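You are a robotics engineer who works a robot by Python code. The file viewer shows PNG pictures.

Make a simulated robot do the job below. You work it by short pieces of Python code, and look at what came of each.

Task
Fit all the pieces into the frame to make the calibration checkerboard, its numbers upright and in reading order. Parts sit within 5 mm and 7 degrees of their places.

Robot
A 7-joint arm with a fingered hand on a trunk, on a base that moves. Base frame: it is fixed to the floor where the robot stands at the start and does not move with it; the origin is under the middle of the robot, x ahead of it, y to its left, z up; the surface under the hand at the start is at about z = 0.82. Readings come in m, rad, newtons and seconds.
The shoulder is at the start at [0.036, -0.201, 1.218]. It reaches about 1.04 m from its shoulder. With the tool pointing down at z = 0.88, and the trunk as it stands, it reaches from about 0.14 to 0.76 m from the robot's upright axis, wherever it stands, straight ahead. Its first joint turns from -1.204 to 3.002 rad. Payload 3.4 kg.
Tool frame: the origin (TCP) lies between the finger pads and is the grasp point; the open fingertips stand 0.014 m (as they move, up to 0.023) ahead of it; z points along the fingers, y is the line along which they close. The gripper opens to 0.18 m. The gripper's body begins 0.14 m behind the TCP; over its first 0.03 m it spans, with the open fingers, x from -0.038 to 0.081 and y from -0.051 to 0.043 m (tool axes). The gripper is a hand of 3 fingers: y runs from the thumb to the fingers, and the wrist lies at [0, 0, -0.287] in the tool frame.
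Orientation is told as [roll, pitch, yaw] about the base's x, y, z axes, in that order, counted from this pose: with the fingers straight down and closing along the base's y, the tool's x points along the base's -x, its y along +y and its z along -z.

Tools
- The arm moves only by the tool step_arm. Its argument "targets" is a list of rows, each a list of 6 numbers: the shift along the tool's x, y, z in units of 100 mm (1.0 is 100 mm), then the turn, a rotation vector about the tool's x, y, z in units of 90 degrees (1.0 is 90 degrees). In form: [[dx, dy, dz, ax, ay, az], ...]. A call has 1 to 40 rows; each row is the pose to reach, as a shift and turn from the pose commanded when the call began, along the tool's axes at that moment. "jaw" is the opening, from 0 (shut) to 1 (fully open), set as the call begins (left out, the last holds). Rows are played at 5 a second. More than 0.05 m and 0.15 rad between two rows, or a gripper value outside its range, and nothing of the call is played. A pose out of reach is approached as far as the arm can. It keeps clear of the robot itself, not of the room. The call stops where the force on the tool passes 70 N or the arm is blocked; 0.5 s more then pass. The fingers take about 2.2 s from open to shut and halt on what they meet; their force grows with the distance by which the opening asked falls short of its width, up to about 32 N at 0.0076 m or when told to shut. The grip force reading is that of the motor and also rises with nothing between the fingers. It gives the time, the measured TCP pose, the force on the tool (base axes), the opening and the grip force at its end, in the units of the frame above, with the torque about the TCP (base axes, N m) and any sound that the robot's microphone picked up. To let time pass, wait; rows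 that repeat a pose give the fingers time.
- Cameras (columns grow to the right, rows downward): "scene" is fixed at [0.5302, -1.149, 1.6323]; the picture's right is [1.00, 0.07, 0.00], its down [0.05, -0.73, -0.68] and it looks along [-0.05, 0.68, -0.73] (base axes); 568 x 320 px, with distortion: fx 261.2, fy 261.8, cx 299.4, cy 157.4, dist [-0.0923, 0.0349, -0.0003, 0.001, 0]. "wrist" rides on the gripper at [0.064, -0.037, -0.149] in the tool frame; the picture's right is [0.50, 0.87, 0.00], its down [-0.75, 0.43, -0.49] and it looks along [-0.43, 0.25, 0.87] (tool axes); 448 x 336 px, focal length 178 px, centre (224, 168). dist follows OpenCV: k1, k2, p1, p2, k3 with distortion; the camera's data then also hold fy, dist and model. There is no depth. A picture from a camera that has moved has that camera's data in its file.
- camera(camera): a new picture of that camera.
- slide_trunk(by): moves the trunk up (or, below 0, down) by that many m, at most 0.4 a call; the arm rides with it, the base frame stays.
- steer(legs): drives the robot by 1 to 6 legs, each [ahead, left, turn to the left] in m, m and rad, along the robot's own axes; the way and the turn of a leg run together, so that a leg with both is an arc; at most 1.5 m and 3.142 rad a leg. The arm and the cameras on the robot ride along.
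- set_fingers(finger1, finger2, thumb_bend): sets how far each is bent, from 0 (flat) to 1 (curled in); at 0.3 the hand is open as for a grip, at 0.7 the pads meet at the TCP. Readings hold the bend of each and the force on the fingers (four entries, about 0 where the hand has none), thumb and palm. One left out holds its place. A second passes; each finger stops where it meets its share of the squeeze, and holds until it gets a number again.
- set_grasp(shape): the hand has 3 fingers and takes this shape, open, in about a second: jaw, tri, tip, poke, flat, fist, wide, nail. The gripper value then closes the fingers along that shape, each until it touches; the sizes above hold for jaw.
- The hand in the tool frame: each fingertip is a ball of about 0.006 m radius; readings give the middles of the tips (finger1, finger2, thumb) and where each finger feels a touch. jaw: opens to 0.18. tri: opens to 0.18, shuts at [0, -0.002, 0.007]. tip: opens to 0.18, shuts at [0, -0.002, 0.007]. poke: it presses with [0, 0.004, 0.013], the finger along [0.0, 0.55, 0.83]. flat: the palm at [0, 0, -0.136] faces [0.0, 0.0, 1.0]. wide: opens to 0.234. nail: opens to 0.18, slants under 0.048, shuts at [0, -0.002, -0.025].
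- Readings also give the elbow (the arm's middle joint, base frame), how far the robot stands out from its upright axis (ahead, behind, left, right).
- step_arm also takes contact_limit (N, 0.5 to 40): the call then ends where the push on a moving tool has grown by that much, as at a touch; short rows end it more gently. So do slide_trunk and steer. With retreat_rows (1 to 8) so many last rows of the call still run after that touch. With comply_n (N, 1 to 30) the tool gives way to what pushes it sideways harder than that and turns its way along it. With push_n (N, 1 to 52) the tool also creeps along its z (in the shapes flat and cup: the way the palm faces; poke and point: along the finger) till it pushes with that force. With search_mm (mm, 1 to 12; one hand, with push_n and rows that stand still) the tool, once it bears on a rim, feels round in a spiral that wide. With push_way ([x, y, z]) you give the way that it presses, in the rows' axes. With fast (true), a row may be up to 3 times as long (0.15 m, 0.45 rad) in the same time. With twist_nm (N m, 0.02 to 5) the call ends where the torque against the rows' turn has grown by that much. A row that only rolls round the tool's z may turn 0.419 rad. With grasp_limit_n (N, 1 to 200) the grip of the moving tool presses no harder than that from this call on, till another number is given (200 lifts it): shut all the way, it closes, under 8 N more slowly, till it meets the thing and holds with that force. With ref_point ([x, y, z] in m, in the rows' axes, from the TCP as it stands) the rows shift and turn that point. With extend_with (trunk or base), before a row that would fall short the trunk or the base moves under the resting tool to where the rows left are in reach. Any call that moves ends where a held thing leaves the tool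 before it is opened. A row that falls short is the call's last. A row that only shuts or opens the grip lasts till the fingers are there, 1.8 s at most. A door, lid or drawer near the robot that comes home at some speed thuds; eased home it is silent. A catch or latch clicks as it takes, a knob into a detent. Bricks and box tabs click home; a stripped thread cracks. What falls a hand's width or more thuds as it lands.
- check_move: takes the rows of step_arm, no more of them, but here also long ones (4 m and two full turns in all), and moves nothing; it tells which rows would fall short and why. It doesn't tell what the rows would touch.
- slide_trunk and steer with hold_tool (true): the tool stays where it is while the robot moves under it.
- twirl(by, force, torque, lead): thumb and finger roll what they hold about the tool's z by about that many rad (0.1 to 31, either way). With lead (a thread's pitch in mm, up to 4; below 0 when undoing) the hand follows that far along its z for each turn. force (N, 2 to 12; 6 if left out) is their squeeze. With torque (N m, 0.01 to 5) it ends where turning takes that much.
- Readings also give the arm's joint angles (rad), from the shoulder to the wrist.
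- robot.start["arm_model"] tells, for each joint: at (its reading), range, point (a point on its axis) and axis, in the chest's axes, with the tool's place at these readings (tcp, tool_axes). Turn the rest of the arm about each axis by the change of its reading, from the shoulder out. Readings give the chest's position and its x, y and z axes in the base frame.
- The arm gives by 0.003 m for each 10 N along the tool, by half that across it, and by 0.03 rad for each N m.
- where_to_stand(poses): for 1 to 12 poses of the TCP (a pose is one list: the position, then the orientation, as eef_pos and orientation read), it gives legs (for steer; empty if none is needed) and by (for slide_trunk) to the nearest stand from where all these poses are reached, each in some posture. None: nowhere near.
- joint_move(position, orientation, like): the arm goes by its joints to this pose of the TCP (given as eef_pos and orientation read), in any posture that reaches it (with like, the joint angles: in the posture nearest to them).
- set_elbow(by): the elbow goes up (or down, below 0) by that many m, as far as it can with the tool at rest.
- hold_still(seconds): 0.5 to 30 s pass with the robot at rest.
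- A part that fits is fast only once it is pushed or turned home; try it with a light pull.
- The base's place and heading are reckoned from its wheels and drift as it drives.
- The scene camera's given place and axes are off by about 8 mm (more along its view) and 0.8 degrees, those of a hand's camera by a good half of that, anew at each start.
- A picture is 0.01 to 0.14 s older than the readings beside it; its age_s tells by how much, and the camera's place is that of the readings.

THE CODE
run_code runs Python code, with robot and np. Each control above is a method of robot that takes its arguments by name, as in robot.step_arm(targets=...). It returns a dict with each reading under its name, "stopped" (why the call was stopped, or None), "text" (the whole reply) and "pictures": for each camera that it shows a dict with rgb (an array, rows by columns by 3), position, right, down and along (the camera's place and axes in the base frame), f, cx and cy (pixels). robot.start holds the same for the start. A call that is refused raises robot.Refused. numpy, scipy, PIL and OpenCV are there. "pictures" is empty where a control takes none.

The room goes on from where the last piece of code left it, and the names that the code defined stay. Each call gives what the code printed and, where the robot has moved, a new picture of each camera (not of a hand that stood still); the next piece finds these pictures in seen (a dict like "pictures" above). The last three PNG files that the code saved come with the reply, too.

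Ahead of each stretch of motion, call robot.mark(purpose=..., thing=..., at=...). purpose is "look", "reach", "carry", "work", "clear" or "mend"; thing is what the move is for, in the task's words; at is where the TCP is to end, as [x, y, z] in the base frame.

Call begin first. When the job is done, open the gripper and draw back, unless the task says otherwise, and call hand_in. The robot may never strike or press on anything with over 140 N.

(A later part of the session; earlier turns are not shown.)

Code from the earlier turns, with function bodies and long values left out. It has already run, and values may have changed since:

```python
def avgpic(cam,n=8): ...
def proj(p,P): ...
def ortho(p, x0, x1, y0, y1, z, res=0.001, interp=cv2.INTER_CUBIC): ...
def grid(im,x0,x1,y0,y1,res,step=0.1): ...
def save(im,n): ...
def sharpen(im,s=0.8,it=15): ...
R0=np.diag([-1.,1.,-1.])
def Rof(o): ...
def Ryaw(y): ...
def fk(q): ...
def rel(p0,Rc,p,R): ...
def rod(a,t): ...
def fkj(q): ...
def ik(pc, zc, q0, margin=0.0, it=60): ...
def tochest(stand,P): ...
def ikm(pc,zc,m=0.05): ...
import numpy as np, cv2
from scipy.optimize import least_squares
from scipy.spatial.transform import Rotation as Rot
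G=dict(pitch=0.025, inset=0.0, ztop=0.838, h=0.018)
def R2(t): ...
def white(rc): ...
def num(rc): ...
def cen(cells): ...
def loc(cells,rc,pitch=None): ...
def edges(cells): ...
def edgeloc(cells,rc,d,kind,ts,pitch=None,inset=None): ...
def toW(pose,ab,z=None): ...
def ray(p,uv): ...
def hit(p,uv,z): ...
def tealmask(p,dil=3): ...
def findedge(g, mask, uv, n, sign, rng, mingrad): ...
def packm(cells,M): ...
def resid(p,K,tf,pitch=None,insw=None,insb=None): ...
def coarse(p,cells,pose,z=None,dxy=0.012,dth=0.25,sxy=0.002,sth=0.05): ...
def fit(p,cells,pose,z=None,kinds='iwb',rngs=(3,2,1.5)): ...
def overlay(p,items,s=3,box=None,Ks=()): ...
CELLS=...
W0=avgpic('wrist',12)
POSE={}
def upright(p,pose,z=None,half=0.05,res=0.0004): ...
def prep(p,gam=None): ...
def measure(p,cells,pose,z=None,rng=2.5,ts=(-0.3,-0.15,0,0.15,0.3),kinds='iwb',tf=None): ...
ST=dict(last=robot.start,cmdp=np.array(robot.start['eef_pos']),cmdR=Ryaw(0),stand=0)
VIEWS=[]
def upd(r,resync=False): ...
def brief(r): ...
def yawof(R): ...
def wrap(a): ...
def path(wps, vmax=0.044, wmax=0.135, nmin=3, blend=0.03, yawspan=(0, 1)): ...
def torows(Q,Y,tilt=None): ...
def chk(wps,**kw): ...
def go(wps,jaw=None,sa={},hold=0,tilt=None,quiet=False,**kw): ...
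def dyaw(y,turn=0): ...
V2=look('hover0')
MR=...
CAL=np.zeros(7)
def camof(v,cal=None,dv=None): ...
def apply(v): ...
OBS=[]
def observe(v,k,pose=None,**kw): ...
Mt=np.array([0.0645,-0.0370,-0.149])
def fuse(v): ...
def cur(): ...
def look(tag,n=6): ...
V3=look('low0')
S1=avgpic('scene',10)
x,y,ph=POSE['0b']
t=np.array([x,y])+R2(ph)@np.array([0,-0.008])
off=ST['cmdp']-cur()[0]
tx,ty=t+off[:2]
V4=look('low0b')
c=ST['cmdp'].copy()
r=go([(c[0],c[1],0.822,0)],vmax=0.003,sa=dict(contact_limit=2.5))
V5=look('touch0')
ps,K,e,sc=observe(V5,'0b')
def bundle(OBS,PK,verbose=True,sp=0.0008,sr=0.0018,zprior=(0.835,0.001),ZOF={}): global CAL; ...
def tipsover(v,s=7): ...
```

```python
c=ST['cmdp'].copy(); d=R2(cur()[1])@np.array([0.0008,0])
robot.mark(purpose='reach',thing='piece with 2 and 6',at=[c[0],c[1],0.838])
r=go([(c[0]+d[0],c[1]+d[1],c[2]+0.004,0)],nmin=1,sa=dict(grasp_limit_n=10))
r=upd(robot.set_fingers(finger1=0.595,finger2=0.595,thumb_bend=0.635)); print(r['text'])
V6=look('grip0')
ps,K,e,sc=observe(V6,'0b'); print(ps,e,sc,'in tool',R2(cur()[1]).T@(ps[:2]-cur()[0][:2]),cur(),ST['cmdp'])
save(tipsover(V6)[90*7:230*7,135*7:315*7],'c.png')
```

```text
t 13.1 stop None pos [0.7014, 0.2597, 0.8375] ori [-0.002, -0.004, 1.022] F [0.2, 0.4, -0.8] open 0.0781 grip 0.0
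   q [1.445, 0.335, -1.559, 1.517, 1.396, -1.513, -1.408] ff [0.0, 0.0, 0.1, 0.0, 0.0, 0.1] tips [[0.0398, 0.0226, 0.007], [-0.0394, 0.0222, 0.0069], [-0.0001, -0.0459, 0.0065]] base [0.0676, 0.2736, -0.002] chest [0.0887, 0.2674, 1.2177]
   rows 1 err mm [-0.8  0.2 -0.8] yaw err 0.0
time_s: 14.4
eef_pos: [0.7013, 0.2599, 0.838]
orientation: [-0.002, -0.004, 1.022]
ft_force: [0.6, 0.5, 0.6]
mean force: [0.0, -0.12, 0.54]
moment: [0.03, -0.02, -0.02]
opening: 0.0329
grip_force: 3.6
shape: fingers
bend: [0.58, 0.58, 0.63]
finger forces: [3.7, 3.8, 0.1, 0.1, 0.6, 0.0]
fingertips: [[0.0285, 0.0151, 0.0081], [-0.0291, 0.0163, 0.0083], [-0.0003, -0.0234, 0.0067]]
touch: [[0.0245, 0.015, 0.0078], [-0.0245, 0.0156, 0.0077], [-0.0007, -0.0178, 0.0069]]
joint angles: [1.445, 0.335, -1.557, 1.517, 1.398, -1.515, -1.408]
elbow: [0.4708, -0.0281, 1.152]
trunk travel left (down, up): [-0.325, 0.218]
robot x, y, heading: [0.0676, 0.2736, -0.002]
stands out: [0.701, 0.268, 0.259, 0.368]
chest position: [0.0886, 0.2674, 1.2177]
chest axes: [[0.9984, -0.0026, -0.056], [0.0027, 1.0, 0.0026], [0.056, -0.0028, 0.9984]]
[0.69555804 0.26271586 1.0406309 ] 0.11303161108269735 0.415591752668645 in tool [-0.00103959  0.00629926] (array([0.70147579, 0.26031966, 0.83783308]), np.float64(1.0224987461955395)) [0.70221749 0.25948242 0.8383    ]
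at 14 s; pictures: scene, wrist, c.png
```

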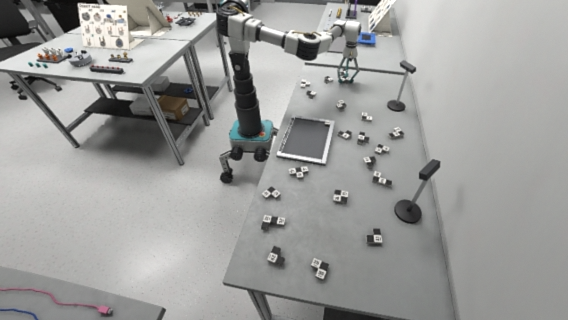

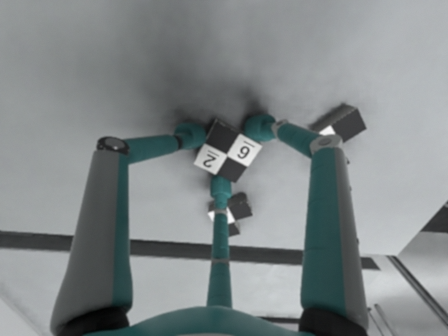

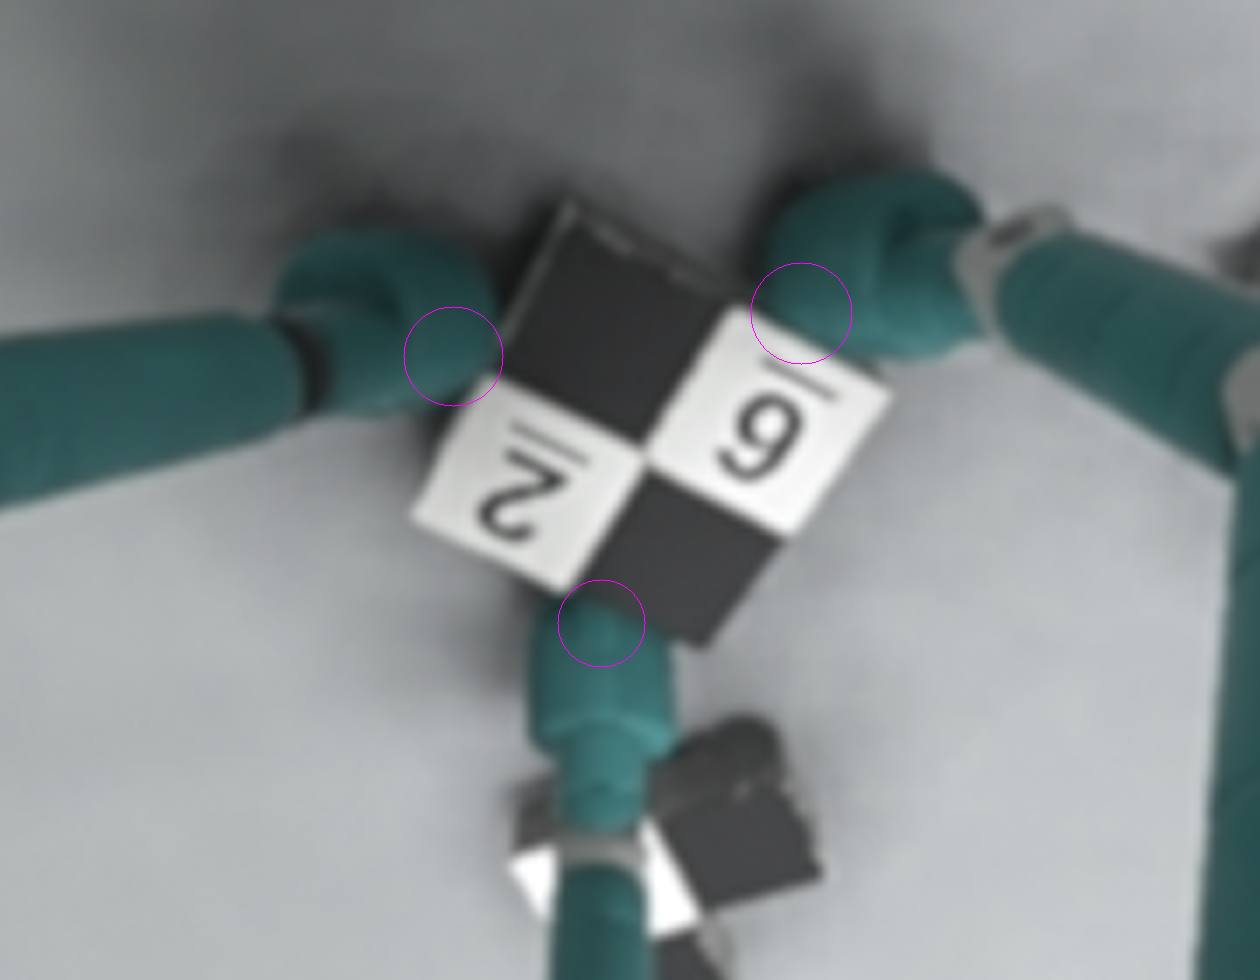

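```python
ps1,K1,e,sc=observe(W0,'one',z=0.838,dth=0.1); print(ps1,np.degrees(ps1[2]),e)
BOARD=np.array([ps1[0],ps1[1],np.radians(-8.3)])   # middle of square 1, direction of "up"
def slot(k,B=None):
    B=BOARD if B is None else B
    return np.r_[B[:2]+R2(B[2])@(-cen(CELLS[k])*0.025),B[2]]
def rel2(tp,ty,pose): return np.r_[R2(ty).T@(np.array(pose[:2])-tp[:2]),wrap(pose[2]-ty)]
def toolfor(pose,inh):
    ty=pose[2]-inh[2]; return np.r_[pose[:2]-R2(ty)@inh[:2],ty]
INH=rel2(*cur(),ps); print(INH)
t=toolfor(slot(0),INH); c=ST['cmdp'].copy(); print(t)
robot.mark(purpose='carry',thing='piece with 2 and 6',at=[t[0],t[1],0.9])
r=go([(c[0],c[1],0.90),(t[0],t[1],0.90,dyaw(t[2]))],blend=0.05,yawspan=(0.08,1))
V7=look('frame0')
b=(0.3,1.0,-0.7,0.1)
save(grid(ortho(V7,*b,0.835,0.0006),*b,0.0006),'wo.png')
save(overlay(V7,[],3),'a.png')
```

```text
[ 0.59137537 -0.17736356 -0.07014971] -4.019282231051712 0.47066610686053567
[-0.00103959  0.00629926  0.01813215]
[ 0.57359655 -0.21905079 -0.16299448]
t 17.9 stop None pos [0.5724, -0.2192, 0.8981] ori [-0.001, -0.003, -0.161] F [-0.6, -0.7, -1.4] open 0.0335 grip 4.6
   q [1.389, 1.36, -1.386, 1.88, 1.504, -1.546, -0.897] ff [4.7, 4.6, 0.0, 0.0, 0.3, 0.0] tips [[0.0292, 0.0167, 0.0085], [-0.0285, 0.0164, 0.0084], [0.0, -0.0222, 0.0073]] base [0.0675, 0.2736, -0.002] chest [0.0877, 0.264, 1.2211]
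   rows 15 err mm [-1.2 -0.1 -1.9] yaw err 0.002
at 18 s; pictures: scene, wrist, wo.png, a.png
```

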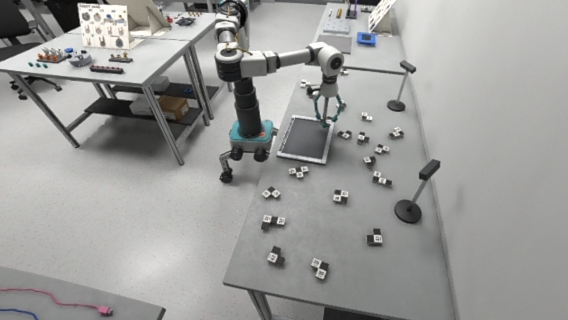

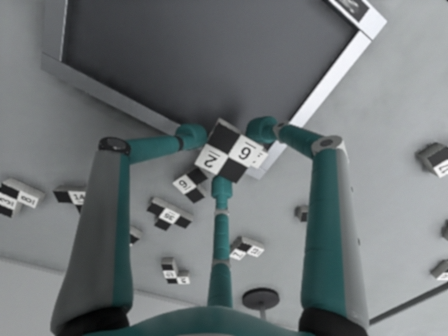

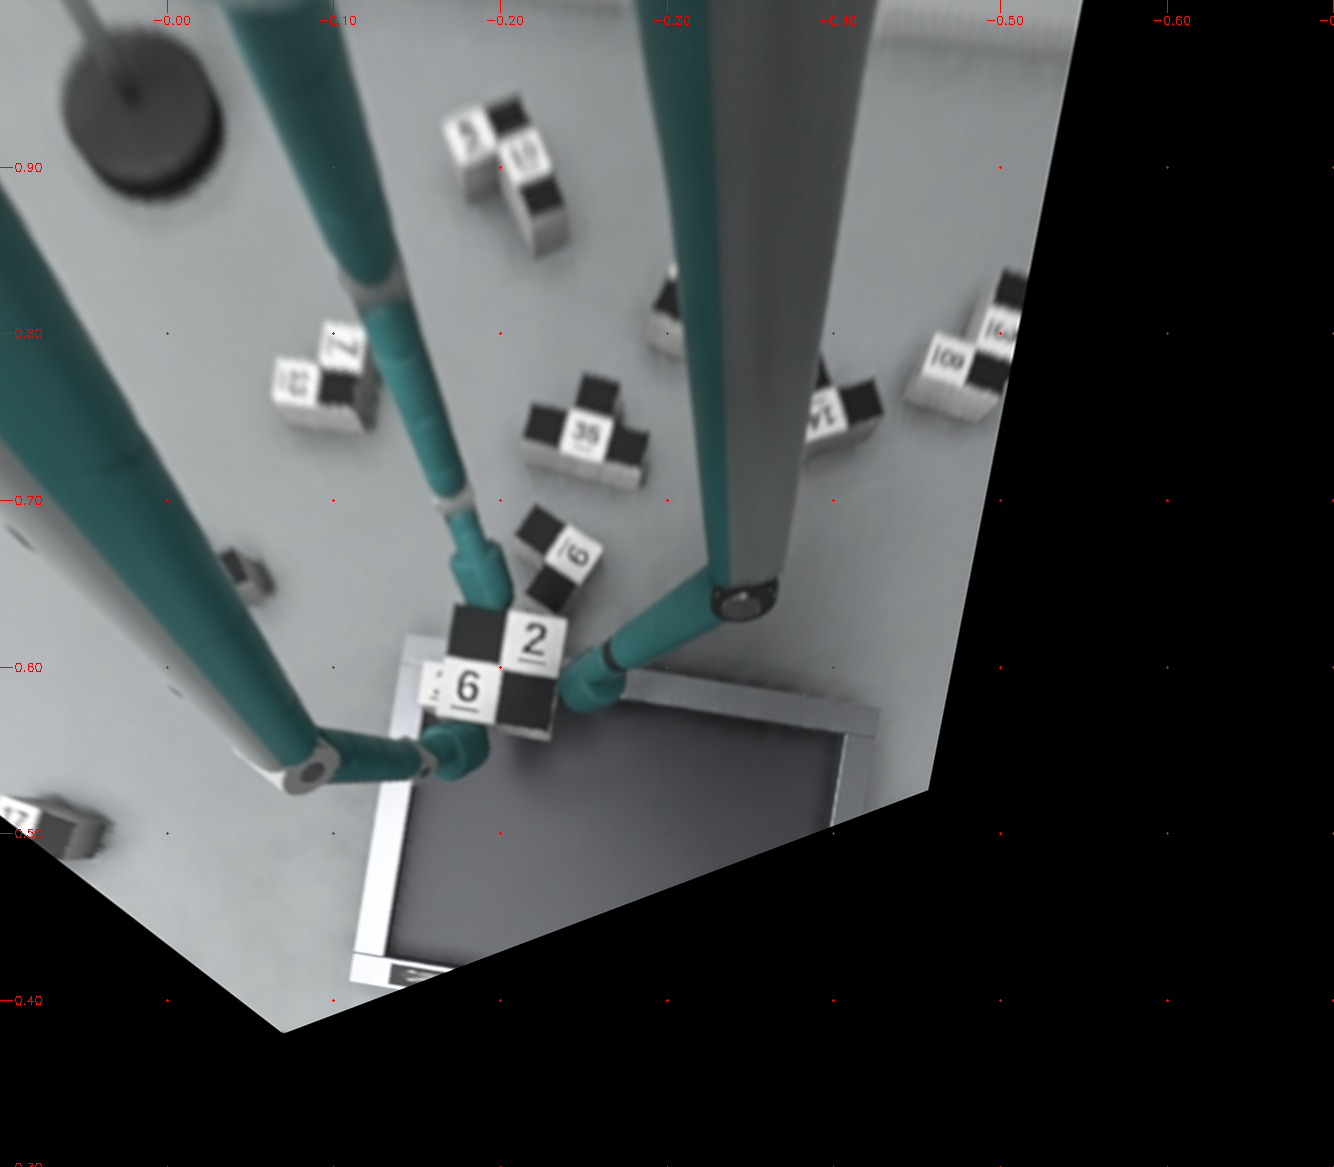

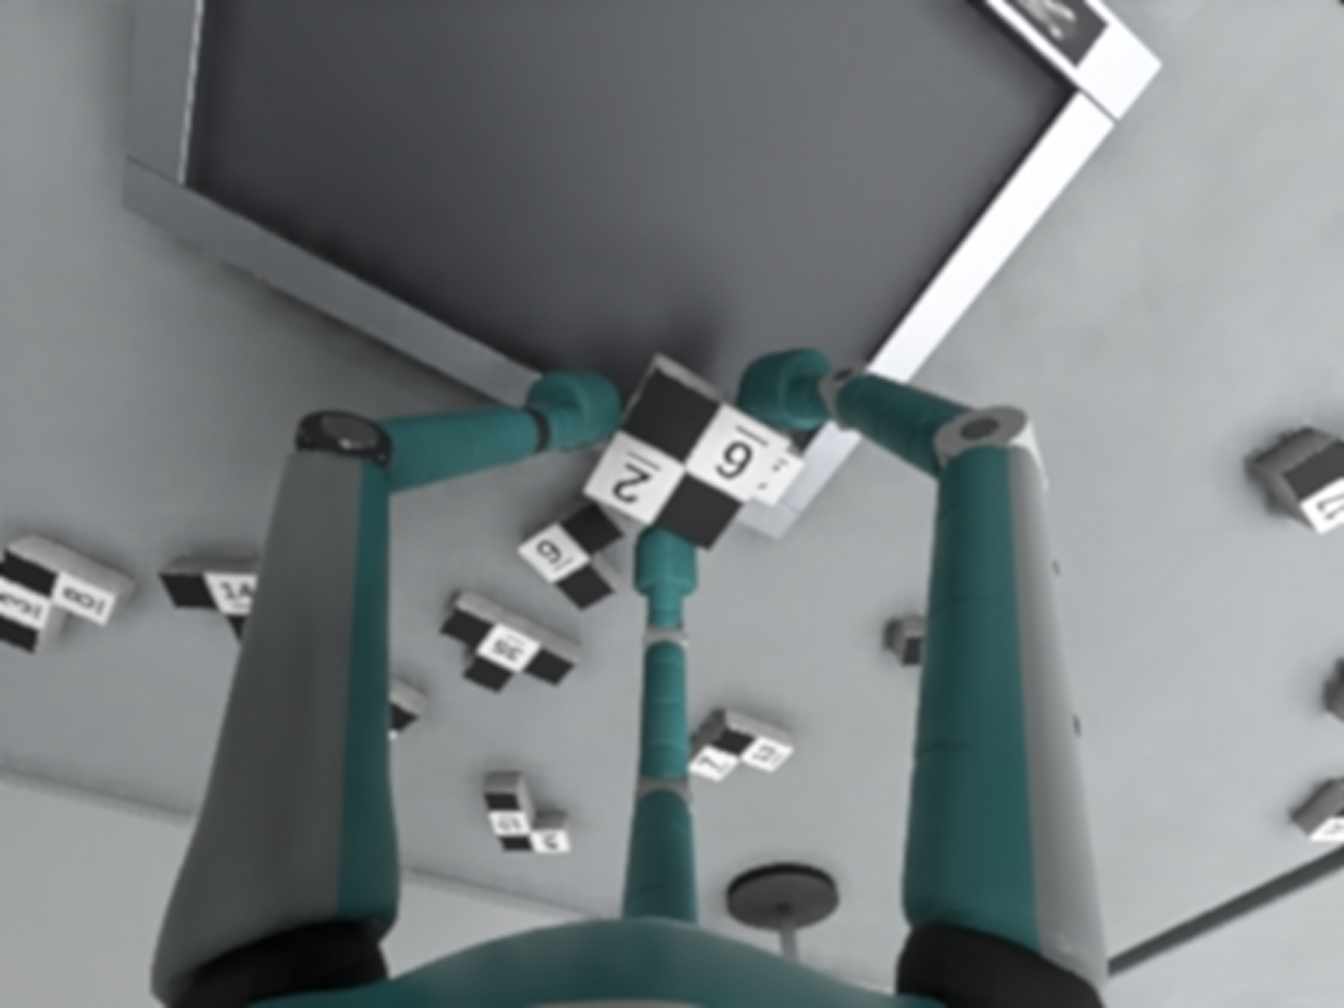

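```python
CELLS.update({6:[(1,3),(1,4),(2,4)],12:[(0,3),(0,4),(0,5),(1,5)],11:[(2,5),(2,6),(3,6)],15:[(2,8),(3,7),(3,8),(3,9)],18:[(5,7),(5,6),(4,7)],19:[(4,8),(4,9),(5,9)],14:[(1,0),(2,0),(2,1)]})
def boardview(p,B,z,r0=-1.6,r1=7.6,c0=-1.6,c1=10.6,res=0.00025):
    rr=np.arange(r0,r1,res/0.025); cc=np.arange(c0,c1,res/0.025); Rr,Cc=np.meshgrid(rr,cc,indexing='ij')
    uv=proj(p,toW(B,-np.stack([Rr,Cc],-1)*0.025,z)).astype(np.float32)
    im=np.ascontiguousarray(np.clip(cv2.remap(p['rgb'].astype(np.float32),uv[...,0],uv[...,1],cv2.INTER_CUBIC),0,255).astype(np.uint8))
    for r_ in np.arange(-0.5,7):
        for c_ in np.arange(-0.5,10):
            cv2.drawMarker(im,(int(round((c_-c0)*0.025/res)),int(round((r_-r0)*0.025/res))),(255,0,0),cv2.MARKER_CROSS,7,1)
    return im
save(boardview(V7,BOARD,0.829),'a.png')
save(np.hstack([boardview(W0,BOARD,z,-1.8,2.2,-1.8,2.2,0.00015) for z in (0.829,0.838)]),'b.png')
save(boardview(S1,BOARD,0.829),'c.png')
```

```text
at 18 s; pictures: a.png, b.png, c.png
```

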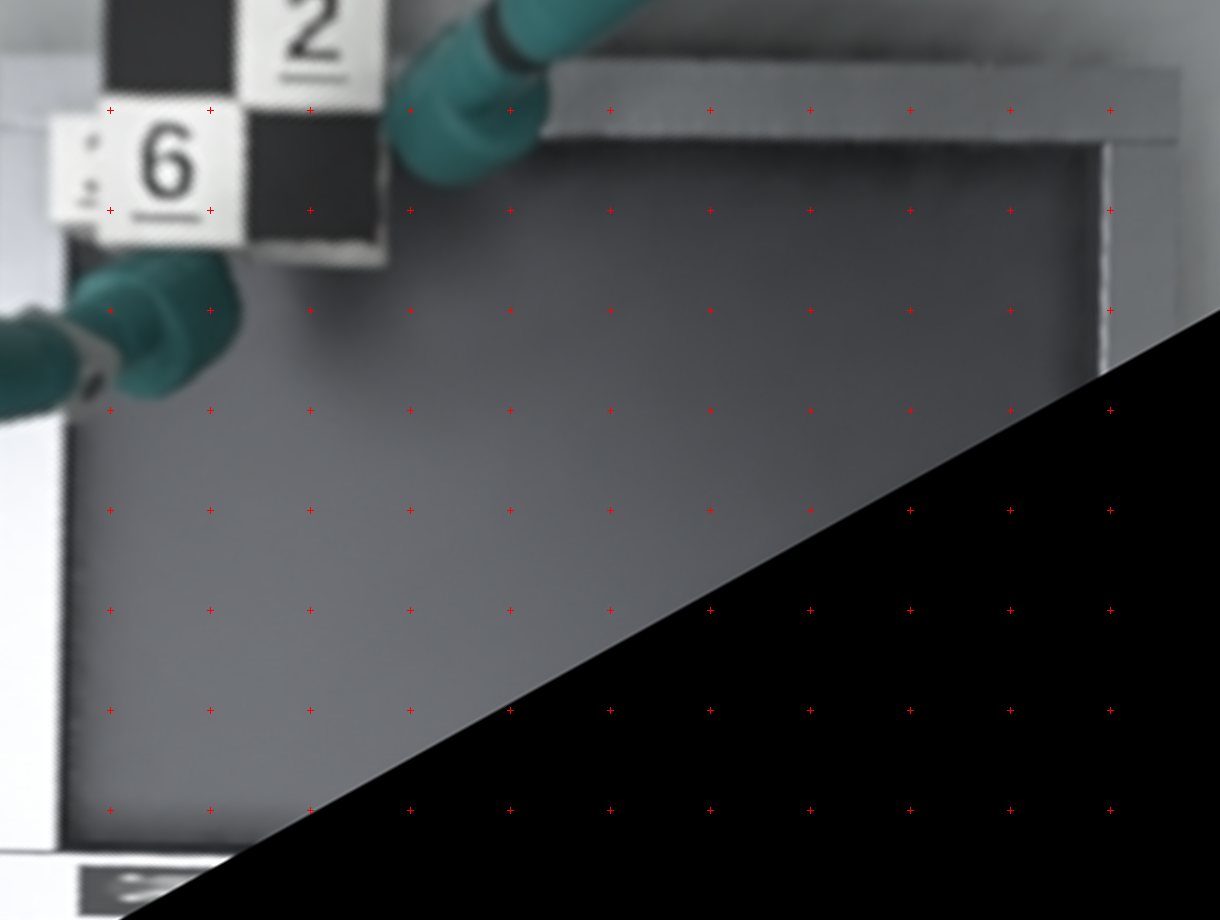

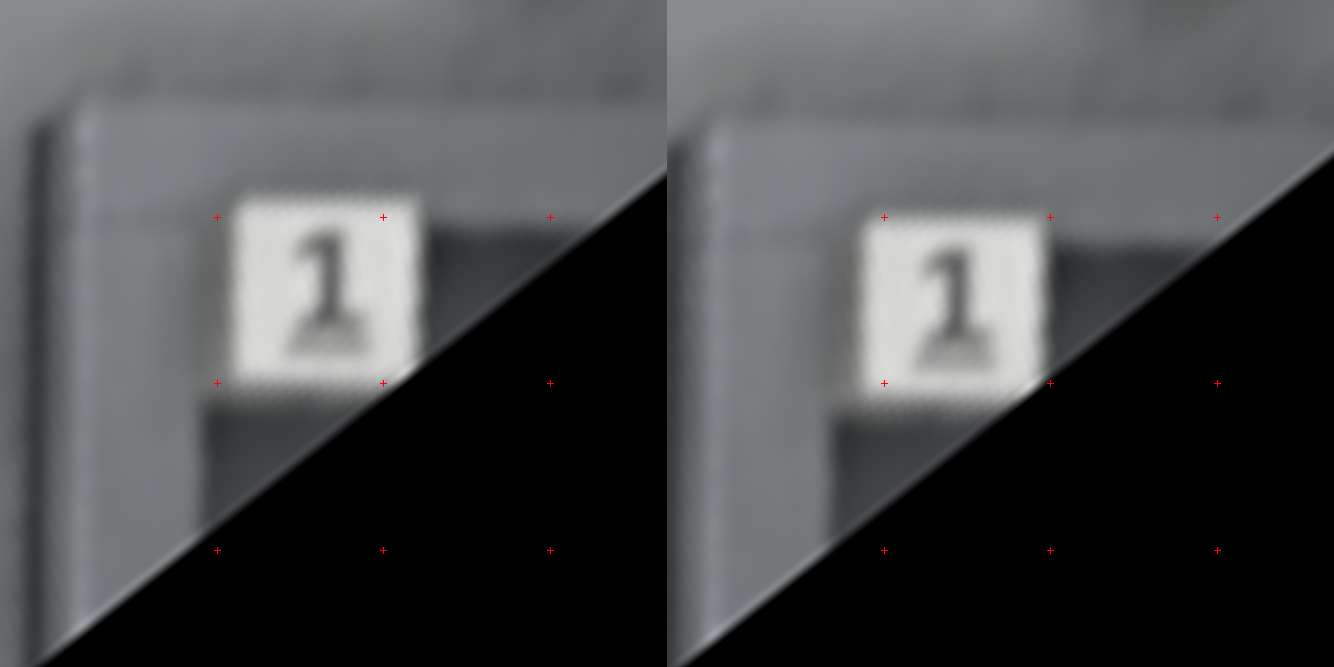

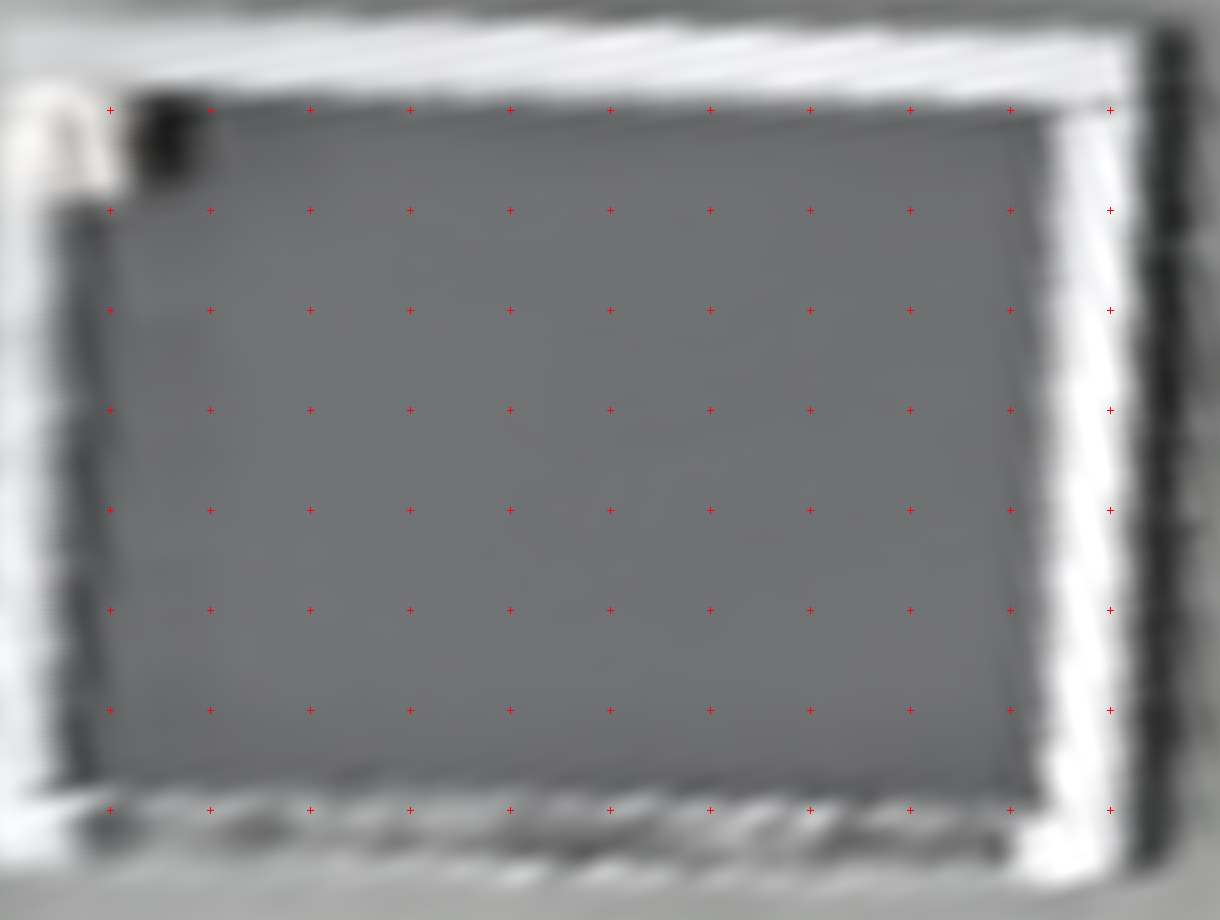

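```python
import scipy.sparse as sps
# frame model: pose = middle of the opening (x,y,up), size W (across) x H (up), rim top z, rim width
FR=dict(pose=np.r_[BOARD[:2]+R2(BOARD[2])@np.array([-0.075-0.008,-0.1125+0.006]),np.radians(-8.9)],W=0.254,H=0.177,z=0.833,rw=0.018)
SIDES={'T':(1,0),'B':(-1,0),'L':(0,1),'R':(0,-1)}
def fr_ab(side,t,outer,W,H,rw):
    n=np.array(SIDES[side],float); tl=np.array([-n[1],n[0]]); e=(H/2 if n[0] else W/2)+(rw if outer else 0)
    return n*e+np.outer(t,tl),n,tl
def fr_measure(p,F,which=('T','B','L','R'),rng=3,outer=False,excl=None,sign=1):
    prep(p); out=[]
    for side in which:
        L=(F['W'] if side in 'TB' else F['H'])/2; t=np.arange(-L+0.008,L-0.007,0.004)
        ab,nl,tl=fr_ab(side,t,outer,F['W'],F['H'],F['rw'])
        uv=proj(p,toW(F['pose'],ab,F['z'])); T=proj(p,toW(F['pose'],ab+tl*0.002,F['z']))-uv; N=proj(p,toW(F['pose'],ab+nl*0.002,F['z']))-uv
        for k in range(len(t)):
            if excl is not None and excl(ab[k],uv[k]): continue
            n=np.array([-T[k,1],T[k,0]]); n/=np.linalg.norm(n)+1e-12
            if n@N[k]<0: n=-n
            r=findedge(p['g'],p['mask'],uv[k],n,sign,rng,0.012)
            if r is not None: out.append((side,t[k],outer,r[0],r[1]))
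    return out
def fr_pack(M): return dict(n=np.array([SIDES[m[0]] for m in M],float),t=np.array([m[1] for m in M]),outer=np.array([m[2] for m in M]),uv=np.array([m[3] for m in M]),side=np.array([m[0] for m in M]))
def fr_resid(p,K,F):
    n=K['n']; tl=np.stack([-n[:,1],n[:,0]],1); e=np.where(n[:,0]!=0,F['H']/2,F['W']/2)+K['outer']*F['rw']
    ab=n*e[:,None]+tl*K['t'][:,None]; tf=lambda a:toW(F['pose'],a,F['z'])
    uv=proj(p,tf(ab)); T=proj(p,tf(ab+tl*0.002))-uv; N=proj(p,tf(ab+n*0.002))-uv
    m=np.stack([-T[:,1],T[:,0]],1); m/=np.linalg.norm(m,axis=1)[:,None]; m*=np.sign((m*N).sum(1))[:,None]
    return ((K['uv']-uv)*m).sum(1)
def fr_draw(im,p,F,s,box=None):
    for o in (0,F['rw']):
        ab=np.array([[1,1],[1,-1],[-1,-1],[-1,1],[1,1]])*np.array([F['H']/2+o,F['W']/2+o])
        for i in range(4):
            P=toW(F['pose'],np.linspace(ab[i],ab[i+1],20),F['z']); ok=(P-p['position'])@p['along']>0.03
            uv=(proj(p,P[ok])+0.5)*s-0.5
            if box: uv-=np.array([box[0],box[2]])*s
            if len(uv)>1: cv2.polylines(im,[np.round(uv).astype(np.int32)],False,(0,255,0),1,cv2.LINE_AA)
    return im
init={10:POSE[10],9:(0.742,-0.253,np.radians(-12)),7:(0.912,-0.207,np.radians(20)),6:(0.778,-0.095,np.radians(-95)),12:(0.79,-0.495,np.radians(-110)),11:(0.762,-0.40,np.radians(-160))}
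items=[];Ks=[]
for k,p_ in init.items():
    ps,K,e,sc=observe(V7,k,p_,dth=0.3); print(k,np.round(ps[:2],4),round(np.degrees(ps[2]),1),None if K is None else len(K['uv']),round(e,2),round(sc,2),POSE.get(k)); items.append((CELLS[k],ps,None)); Ks.append(K); init[k]=(ps,K)
M=fr_measure(V7,FR,rng=5); KF=fr_pack(M)
save(fr_draw(overlay(V7,items,3,None,Ks+[KF]),V7,FR,3),'a.png')
```

```text
10 [ 0.6659 -0.233 ] -124.5 49 0.06 0.29 [ 0.67048826 -0.23625189 -2.16493888]
9 [ 0.7451 -0.2531] -15.0 64 0.17 0.3 None
7 [ 0.9098 -0.2062] 24.1 62 0.26 0.27 None
6 [ 0.7774 -0.0941] -96.9 42 0.17 0.29 None
12 [ 0.797  -0.4932] -109.0 44 0.21 0.25 None
11 [ 0.7622 -0.3979] -162.6 33 0.08 0.19 None
at 18 s; pictures: a.png
```

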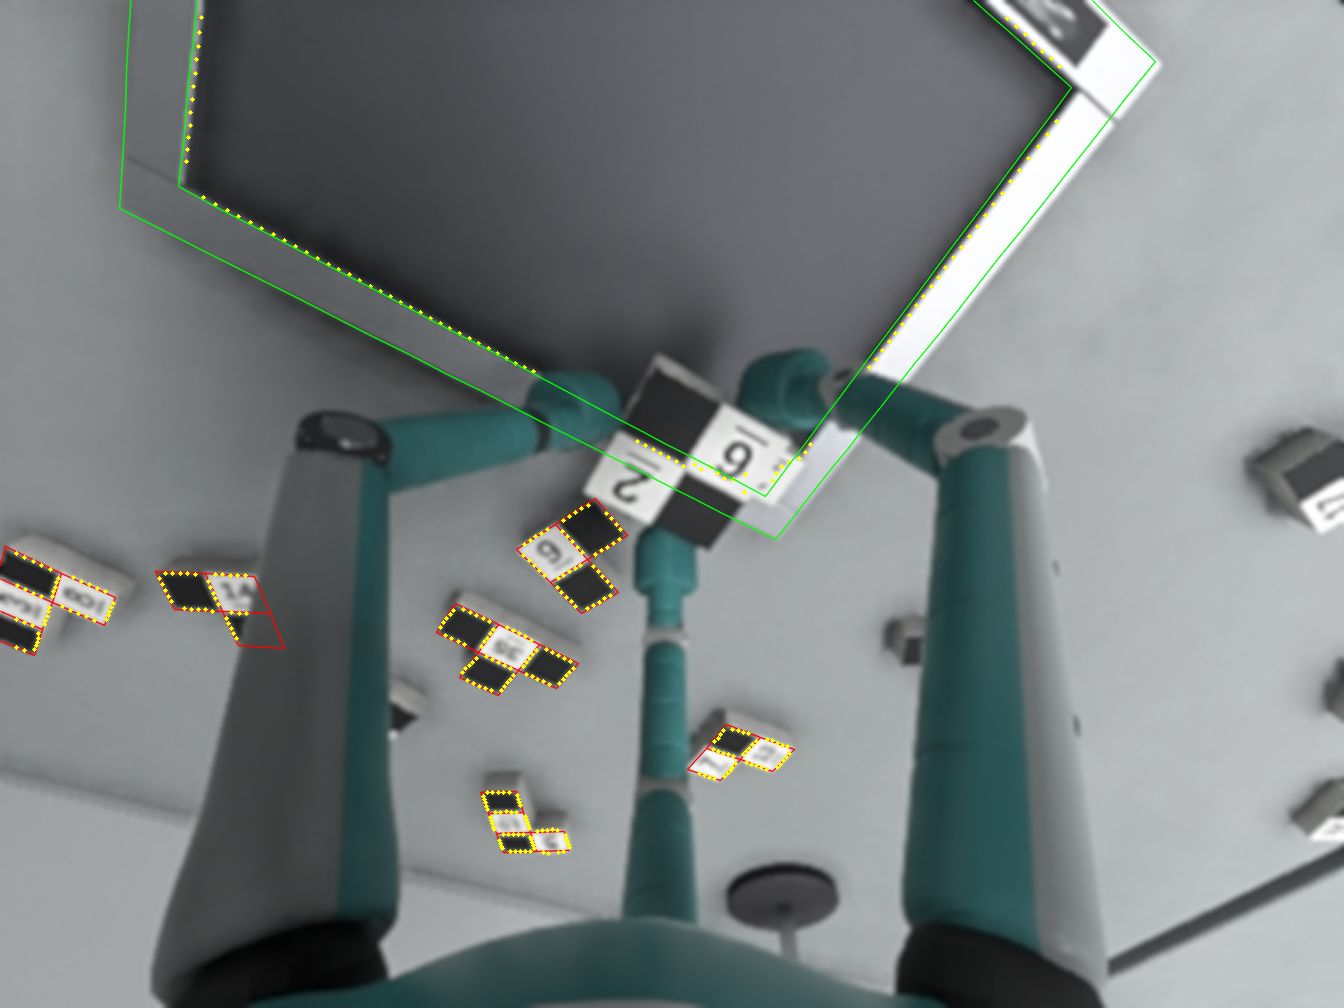

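```python
for k,(ps,K) in init.items():
    if k!=10: POSE[k]=ps
    if k in (10,9,7): OBS.append((7,k,K))
def fslot(k,F=None):
    F=FR if F is None else F
    return np.r_[F['pose'][:2]+R2(F['pose'][2])@(-(cen(CELLS[k])-np.array([3,4.5]))*0.025),F['pose'][2]]
def inhand(v,k,guess,ztool):
    # pose of the held piece in the (yaw-only) tool frame: x along base x at yaw 0, y along y; z of its top relative to the TCP
    c=camof(dict(tp=np.zeros(3),tR=R0)); u=dict(v); u.update(c); prep(v); u.update(g=v['g'],g0=v['g0'],mask=v['mask'],wl=1.0)
    ps,K,e=fit(u,CELLS[k],guess,ztool)
    def f(x): return resid(u,K,lambda ab:toW(x[:3],ab,x[3]))
    r=least_squares(f,np.r_[ps,ztool],loss='soft_l1',f_scale=0.2,x_scale=[1e-3,1e-3,0.03,1e-3])
    return ps,K,e,r.x
print(inhand(V6,0,INH,-0.0033)[::2],inhand(V6,0,INH,-0.0033)[3]); print(inhand(V7,0,INH,-0.0033)[::2],inhand(V7,0,INH,-0.0033)[3])
INH=inhand(V7,0,INH,-0.0033)[0]
t=toolfor(fslot(0),INH); off=ST['cmdp']-cur()[0]; print(t,off)
robot.mark(purpose='carry',thing='piece with 2 and 6',at=[t[0],t[1],0.868])
r=go([(t[0]+off[0]-0.002,t[1]+off[1]-0.002,0.868,dyaw(t[2]))],vmax=0.02)
V8=look('frame0b')
save(fr_draw(overlay(V8,[],4),V8,FR,4)[0:900,300:1792],'a.png')
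```

```text
(array([-0.00097451,  0.00637647,  0.01680173]), 0.11879633435383159) [-0.00081928  0.00648274  0.01662024 -0.00365338]
(array([-0.0010359 ,  0.00773091, -0.0024523 ]), 0.11418170014365109) [-0.00093573  0.00779481 -0.00281257 -0.00354806]
[ 0.56706807 -0.21413739 -0.152882  ] [0.00072506 0.00073073 0.00098463]
t 18.9 stop None pos [0.5656, -0.2142, 0.8663] ori [-0.003, 0.0, -0.15] F [0.6, 0.5, 0.0] open 0.0335 grip 4.8
   q [1.333, 1.367, -1.408, 1.902, 1.468, -1.48, -0.885] ff [4.6, 4.6, 0.1, 0.0, 0.2, 0.0] tips [[0.0292, 0.0167, 0.0085], [-0.0285, 0.0164, 0.0084], [0.0, -0.0222, 0.0073]] base [0.0676, 0.2736, -0.002] chest [0.0877, 0.2641, 1.2211]
   rows 3 err mm [-0.2  1.2 -1.7] yaw err 0.0029
at 19 s; pictures: scene, wrist, a.png
```

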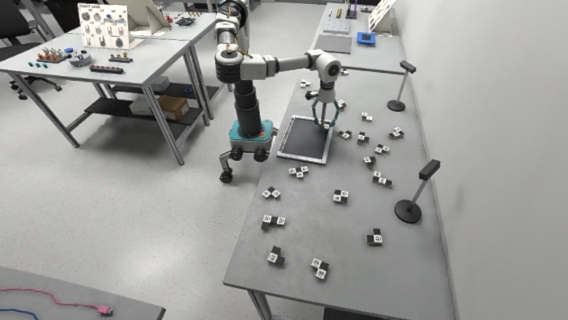

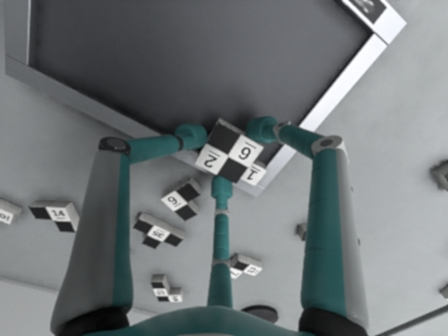

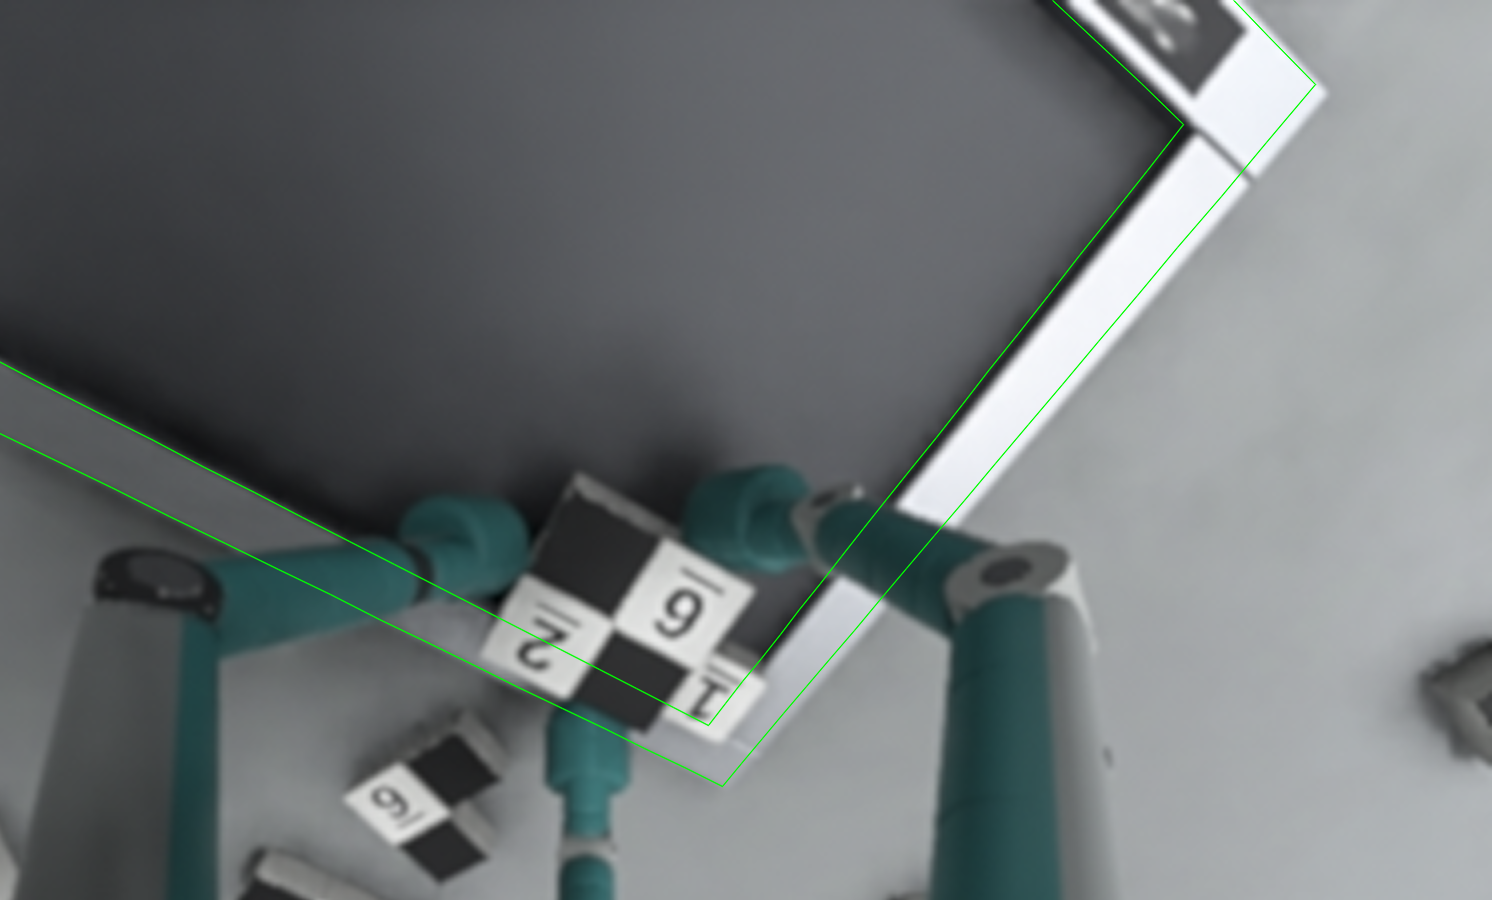

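```python
G['pitch']=0.025
PR={}; SC={}; PRI={}
def addp(n,v,sc,prior=None):
    PR[n]=np.array(v,float).copy(); SC[n]=np.array(sc,float)*np.ones(len(PR[n]))
    if prior is not None: PRI[n]=(np.array(prior[0],float)*np.ones(len(PR[n])),np.array(prior[1],float)*np.ones(len(PR[n])))
addp('cal',CAL,[1e-3]*3+[3e-3]*4,(0,[0.005]*3+[0.006]*3+[0.003]))
addp('edge',[0.0005,0.0005,0.3,-0.1,0.3],[1e-4,1e-4,.1,.1,.1],([0.0005,0.0005,0,0,0],[3e-4,3e-4,1,1,1]))
addp('ztop',[0.835],1e-3,(0.835,0.0007)); addp('zin',[0.841],1e-3,(0.841,0.01))
addp('fpose',FR['pose'],[1e-3,1e-3,0.005]); addp('fsize',[FR['W'],FR['H'],FR['z'],FR['rw'],0],[1e-3]*5,([0.253,0.178,0.833,0.018,0],[0.01,0.01,0.01,0.005,0.003]))
addp('T0',[0,0,0],[1e-3,1e-3,0.003],(0,[0.005,0.005,0.01])); addp('T1',[0,0,0],[1e-3,1e-3,0.003],(0,[1e-6,1e-6,1e-6]))
def vpose(v,dv,T):
    Rz=rod(np.array([0,0,1.]),T[2]); c=np.array([0.55,-0.25,0])
    return c+Rz@(v['tp']+dv[:3]-c)+np.r_[T[:2],0], Rz@Rot.from_rotvec(dv[3:]).as_matrix()@v['tR']
def mkcam(tp,tR,cal):
    Rc=tR@MR@Rot.from_rotvec(cal[3:6]).as_matrix()
    return dict(position=tp+tR@(Mt+cal[:3]),right=Rc[:,0],down=Rc[:,1],along=Rc[:,2],f=178.5*(1+cal[6]),cx=223.5,cy=167.5)
def vname(i):
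    n='v%d'%i
    if n not in PR: addp(n,np.zeros(6),[1e-3]*3+[2e-3]*3,(0,[0.0008]*3+[0.002]*3))
    return n
def apply(v):
    i=[j for j,u in enumerate(VIEWS) if u is v]; dv=PR[vname(i[0])] if i else np.zeros(6)
    v['P'],v['R']=vpose(v,dv,PR['T%d'%v['stand']]); v.update(mkcam(v['P'],v['R'],PR['cal'])); return v
def cur(): v=VIEWS[-1]; return v['P'],yawof(v['R'])
def resid(p,K,tf,edge=None):
    e=PR['edge'] if edge is None else edge; w_=K['kind']=='w'; b_=K['kind']=='b'
    ab=loc(K['cells'],K['rcf'])+K['d']*np.where(w_,e[0],np.where(b_,e[1],0))[:,None]
    nl=-K['d']; tl=np.stack([-nl[:,1],nl[:,0]],1); n0=len(ab)
    U=proj(p,tf(np.vstack([ab,ab+tl*0.002,ab+nl*0.002]))); uv=U[:n0]; T=U[n0:2*n0]-uv; N=U[2*n0:]-uv
    n=np.stack([-T[:,1],T[:,0]],1); n/=np.linalg.norm(n,axis=1)[:,None]; n*=np.sign((n*N).sum(1))[:,None]
    return (((K['uv']-uv)*n).sum(1)-np.where(w_,e[2],np.where(b_,e[3],e[4])))*K['w']
def Fof(fp,fs): return dict(pose=fp,W=fs[0],H=fs[1],z=fs[2],rw=fs[3])
BL=[]
def addpiece(i,key,K,pose,zn='ztop',sig=0.3):
    v=VIEWS[i]; n='p_%s'%key
    if n not in PR: addp(n,pose,[1e-3,1e-3,0.02],(pose,[0.05,0.05,1]))
    BL.append((('piece',i,key),['cal','edge',vname(i),'T%d'%v['stand'],n,zn],lambda cal,e,dv,T,ps,z:resid(mkcam(*vpose(v,dv,T),cal),K,lambda ab:toW(ps,ab,z[0]),e)/sig))
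def addframe(i,K,sig=0.6):
    v=VIEWS[i]; isR=(K['side']=='R')&~K['outer']
    def f(cal,dv,T,fp,fs):
        c=mkcam(*vpose(v,dv,T),cal); F=Fof(fp,fs); r=fr_resid(c,K,F)
        if isR.any(): F['W']=F['W']-2*fs[4]; r=np.where(isR,fr_resid(c,K,F),r)
        return r/sig
    BL.append((('frame',i,None),['cal',vname(i),'T%d'%v['stand'],'fpose','fsize'],f))
def solve(free=None,blocks=None,it=8,cov=False):
    blocks=BL if blocks is None else blocks
    names=[n for n in PR if (free is None or n in free) and any(n in b[1] for b in blocks)]
    blocks=[b for b in blocks if any(n in names for n in b[1])]
    ix={};N=0
    for n in names: ix[n]=np.arange(N,N+len(PR[n])); N+=len(PR[n])
    for k in range(it):
        H=np.zeros((N,N)); g=np.zeros(N)
        for tag,ns,f in blocks:
            a=[PR[n] for n in ns]; r=f(*a); J=[];I=[]
            for j,n in enumerate(ns):
                if n not in ix: continue
                for m in range(len(PR[n])):
                    b=list(a); b[j]=a[j].copy(); b[j][m]+=SC[n][m]*1e-2; J.append((f(*b)-r)*100); I.append(ix[n][m])
            J=np.array(J).T; w=1/(1+(r/1.2)**2) if tag[0] in('piece','frame','hand') and k>0 else 1/np.sqrt(1+r*r)
            H[np.ix_(I,I)]+=J.T@(J*w[:,None]); g[I]+=J.T@(r*w)
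        for n in names:
            if n in PRI: s=SC[n]/PRI[n][1]; H[ix[n],ix[n]]+=s*s; g[ix[n]]+=s*(PR[n]-PRI[n][0])/PRI[n][1]
        d=-np.linalg.solve(H+1e-9*np.eye(N),g)
        for n in names: PR[n]=PR[n]+d[ix[n]]*SC[n]
        if np.abs(d).max()<0.01 and k>0: break
    FR.update(Fof(PR['fpose'],PR['fsize'])); G['ztop']=PR['ztop'][0]
    for v in VIEWS: apply(v)
    sd=np.sqrt(np.diag(np.linalg.inv(H+1e-9*np.eye(N)))); return {n:sd[ix[n]]*SC[n] for n in names}
def report(sd,ns=('cal','edge','ztop','zin','fpose','fsize')):
    for n in ns:
        if n in sd: print(n,np.round(PR[n]*1000,2).tolist(),'+-',np.round(sd[n]*1000,2).tolist())
for v in VIEWS: apply(v)
for i,k,K in OBS: addpiece(i,k,K,POSE[k])
# touches of the first grip tie the camera to the fingers
K6=inhand(V6,0,INH,-0.0033)[1] if False else None
def toolview(v):
    prep(v); u=dict(v); u.update(mkcam(np.zeros(3),R0,PR['cal'])); return u
def inhand(v,k,guess,zt):
    u=toolview(v); ps,K,e=fit(u,CELLS[k],guess,zt)
    r=least_squares(lambda x:resid(u,K,lambda ab:toW(x[:3],ab,x[3])),np.r_[ps,zt],loss='soft_l1',f_scale=0.2,x_scale=[1e-3,1e-3,0.03,1e-3])
    return ps,K,e,r.x
ps,K6,e,_=inhand(V6,0,INH,-0.0033); addp('h0',np.r_[ps,-0.003],[1e-3,1e-3,0.02,1e-3],([0,0.0067,0,-0.003],[0.0004,0.0004,1,0.001]))
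BL.append((('hand',6,0),['cal','edge','h0'],lambda cal,e,h,K=K6:resid(mkcam(np.zeros(3),R0,cal),K,lambda ab:toW(h[:3],ab,h[3]),e)/0.3))
for k in (10,9,7,6,11):
    ps,K,e,sc=observe(V8,k,dxy=0.006,dth=0.06); print(k,ps,e); addpiece(8,k,K,ps)
addpiece(7,6,init[6][1],POSE[6]); addpiece(7,11,init[11][1],POSE[11])
def heldmask(v,k,inh,zt,grow=0.003):
    u=toolview(v); m=np.zeros(v['g0'].shape,np.uint8)
    for rc in CELLS[k]:
        ab=loc(CELLS[k],np.array(rc)+np.array([[1,1],[1,-1],[-1,-1],[-1,1]])*(0.5+grow/0.025))
        uv=np.vstack([proj(u,toW(inh,ab,z)) for z in (zt,zt-0.015)]); cv2.fillConvexPoly(m,cv2.convexHull(np.round(uv).astype(np.int32)),1)
    return m>0
for i in (7,8):
    v=VIEWS[i]; prep(v); ih=inhand(v,0,INH,-0.0033); print('inhand',ih[0],ih[3]); v['mask0']=v['mask'].copy(); v['mask']=v['mask']|heldmask(v,0,ih[0],-0.0033,0.002)
    M=fr_measure(v,FR,rng=4,excl=lambda ab,uv: ab[0]>0.045 and ab[1]>0.085); KF=fr_pack(M); addframe(i,KF); v['KF']=KF
    M=fr_measure(v,FR,('L',),rng=3,outer=True,sign=-1,excl=lambda ab,uv: ab[0]>0.02); addframe(i,fr_pack(M))
p1=np.r_[FR['pose'][:2]+R2(FR['pose'][2])@np.array([0.075,0.1125]),FR['pose'][2]]
for i in (0,7,8):
    ps,K,e,sc=observe(VIEWS[i],'one',p1,z=0.841,dth=0.05); print('one',i,ps,e,None if K is None else len(K['uv']))
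    if K is not None: addpiece(i,'one',K,p1,'zin')
sd=solve(); report(sd,('cal','edge','ztop','zin','fpose','fsize','T0','p_one','h0','v7','v8'))
print('one in frame',R2(FR['pose'][2]).T@(PR['p_one'][:2]-FR['pose'][:2]))
save(fr_draw(overlay(V8,[(CELLS['one'],PR['p_one'],PR['zin'][0])],4,None,[V8['KF']]),V8,FR,4)[0:900,0:1792],'a.png')
```

```text
10 [ 0.66617109 -0.23210678 -2.17697024] 0.05194573613998254
9 [ 0.74506694 -0.25217818 -0.26210863] 0.14508471795557634
7 [ 0.90956357 -0.20522532  0.42148304] 0.17792659654567225
6 [ 0.77742151 -0.09356078 -1.69469325] 0.12319505444306149
11 [ 0.76229636 -0.3963452  -2.84215249] 0.1803892889032266
inhand [-0.00108214  0.00773196 -0.00237681] [-0.0012861   0.00760129 -0.0012677  -0.00280614]
inhand [-0.00110024  0.00777858 -0.00334962] [-0.00119632  0.00771434 -0.00252868 -0.00309089]
one 0 [ 0.59034357 -0.17595061 -0.1295036 ] 0.41660907855015333 18
one 7 [ 0.58737271 -0.16722428 -0.1053343 ] 9 None
one 8 [ 0.59029542 -0.16339059 -0.14811927] 0.3680053964105151 13
cal [-0.57, 3.58, -6.84, -0.19, -1.52, 2.74, 0.94] +- [0.58, 0.5, 0.79, 1.39, 1.64, 1.74, 2.35]
edge [0.47, 0.42, 250.53, -93.79, 385.22] +- [0.08, 0.08, 46.59, 49.0, 17.81]
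ztop [834.93] +- [0.6]
zin [843.91] +- [0.68]
fpose [494.33, -266.87, -163.07] +- [0.8, 1.59, 2.83]
fsize [250.95, 176.22, 836.04, 17.17, 0.18] +- [3.36, 1.36, 1.57, 0.2, 2.88]
T0 [-1.08, -0.4, -2.71] +- [1.38, 1.06, 2.46]
p_one [587.13, -167.78, -154.89] +- [0.67, 0.61, 17.54]
h0 [0.04, 6.68, 12.62, -3.19] +- [0.36, 0.36, 4.45, 0.69]
v7 [0.3, 0.04, 0.0, 1.33, -0.12, 0.6] +- [0.55, 0.52, 0.44, 1.35, 1.31, 1.39]
v8 [-0.14, -0.47, 0.39, -0.46, -0.34, -0.32] +- [0.55, 0.52, 0.42, 1.24, 1.22, 1.38]
one in frame [0.07548695 0.11283255]
at 19 s; pictures: a.png
```

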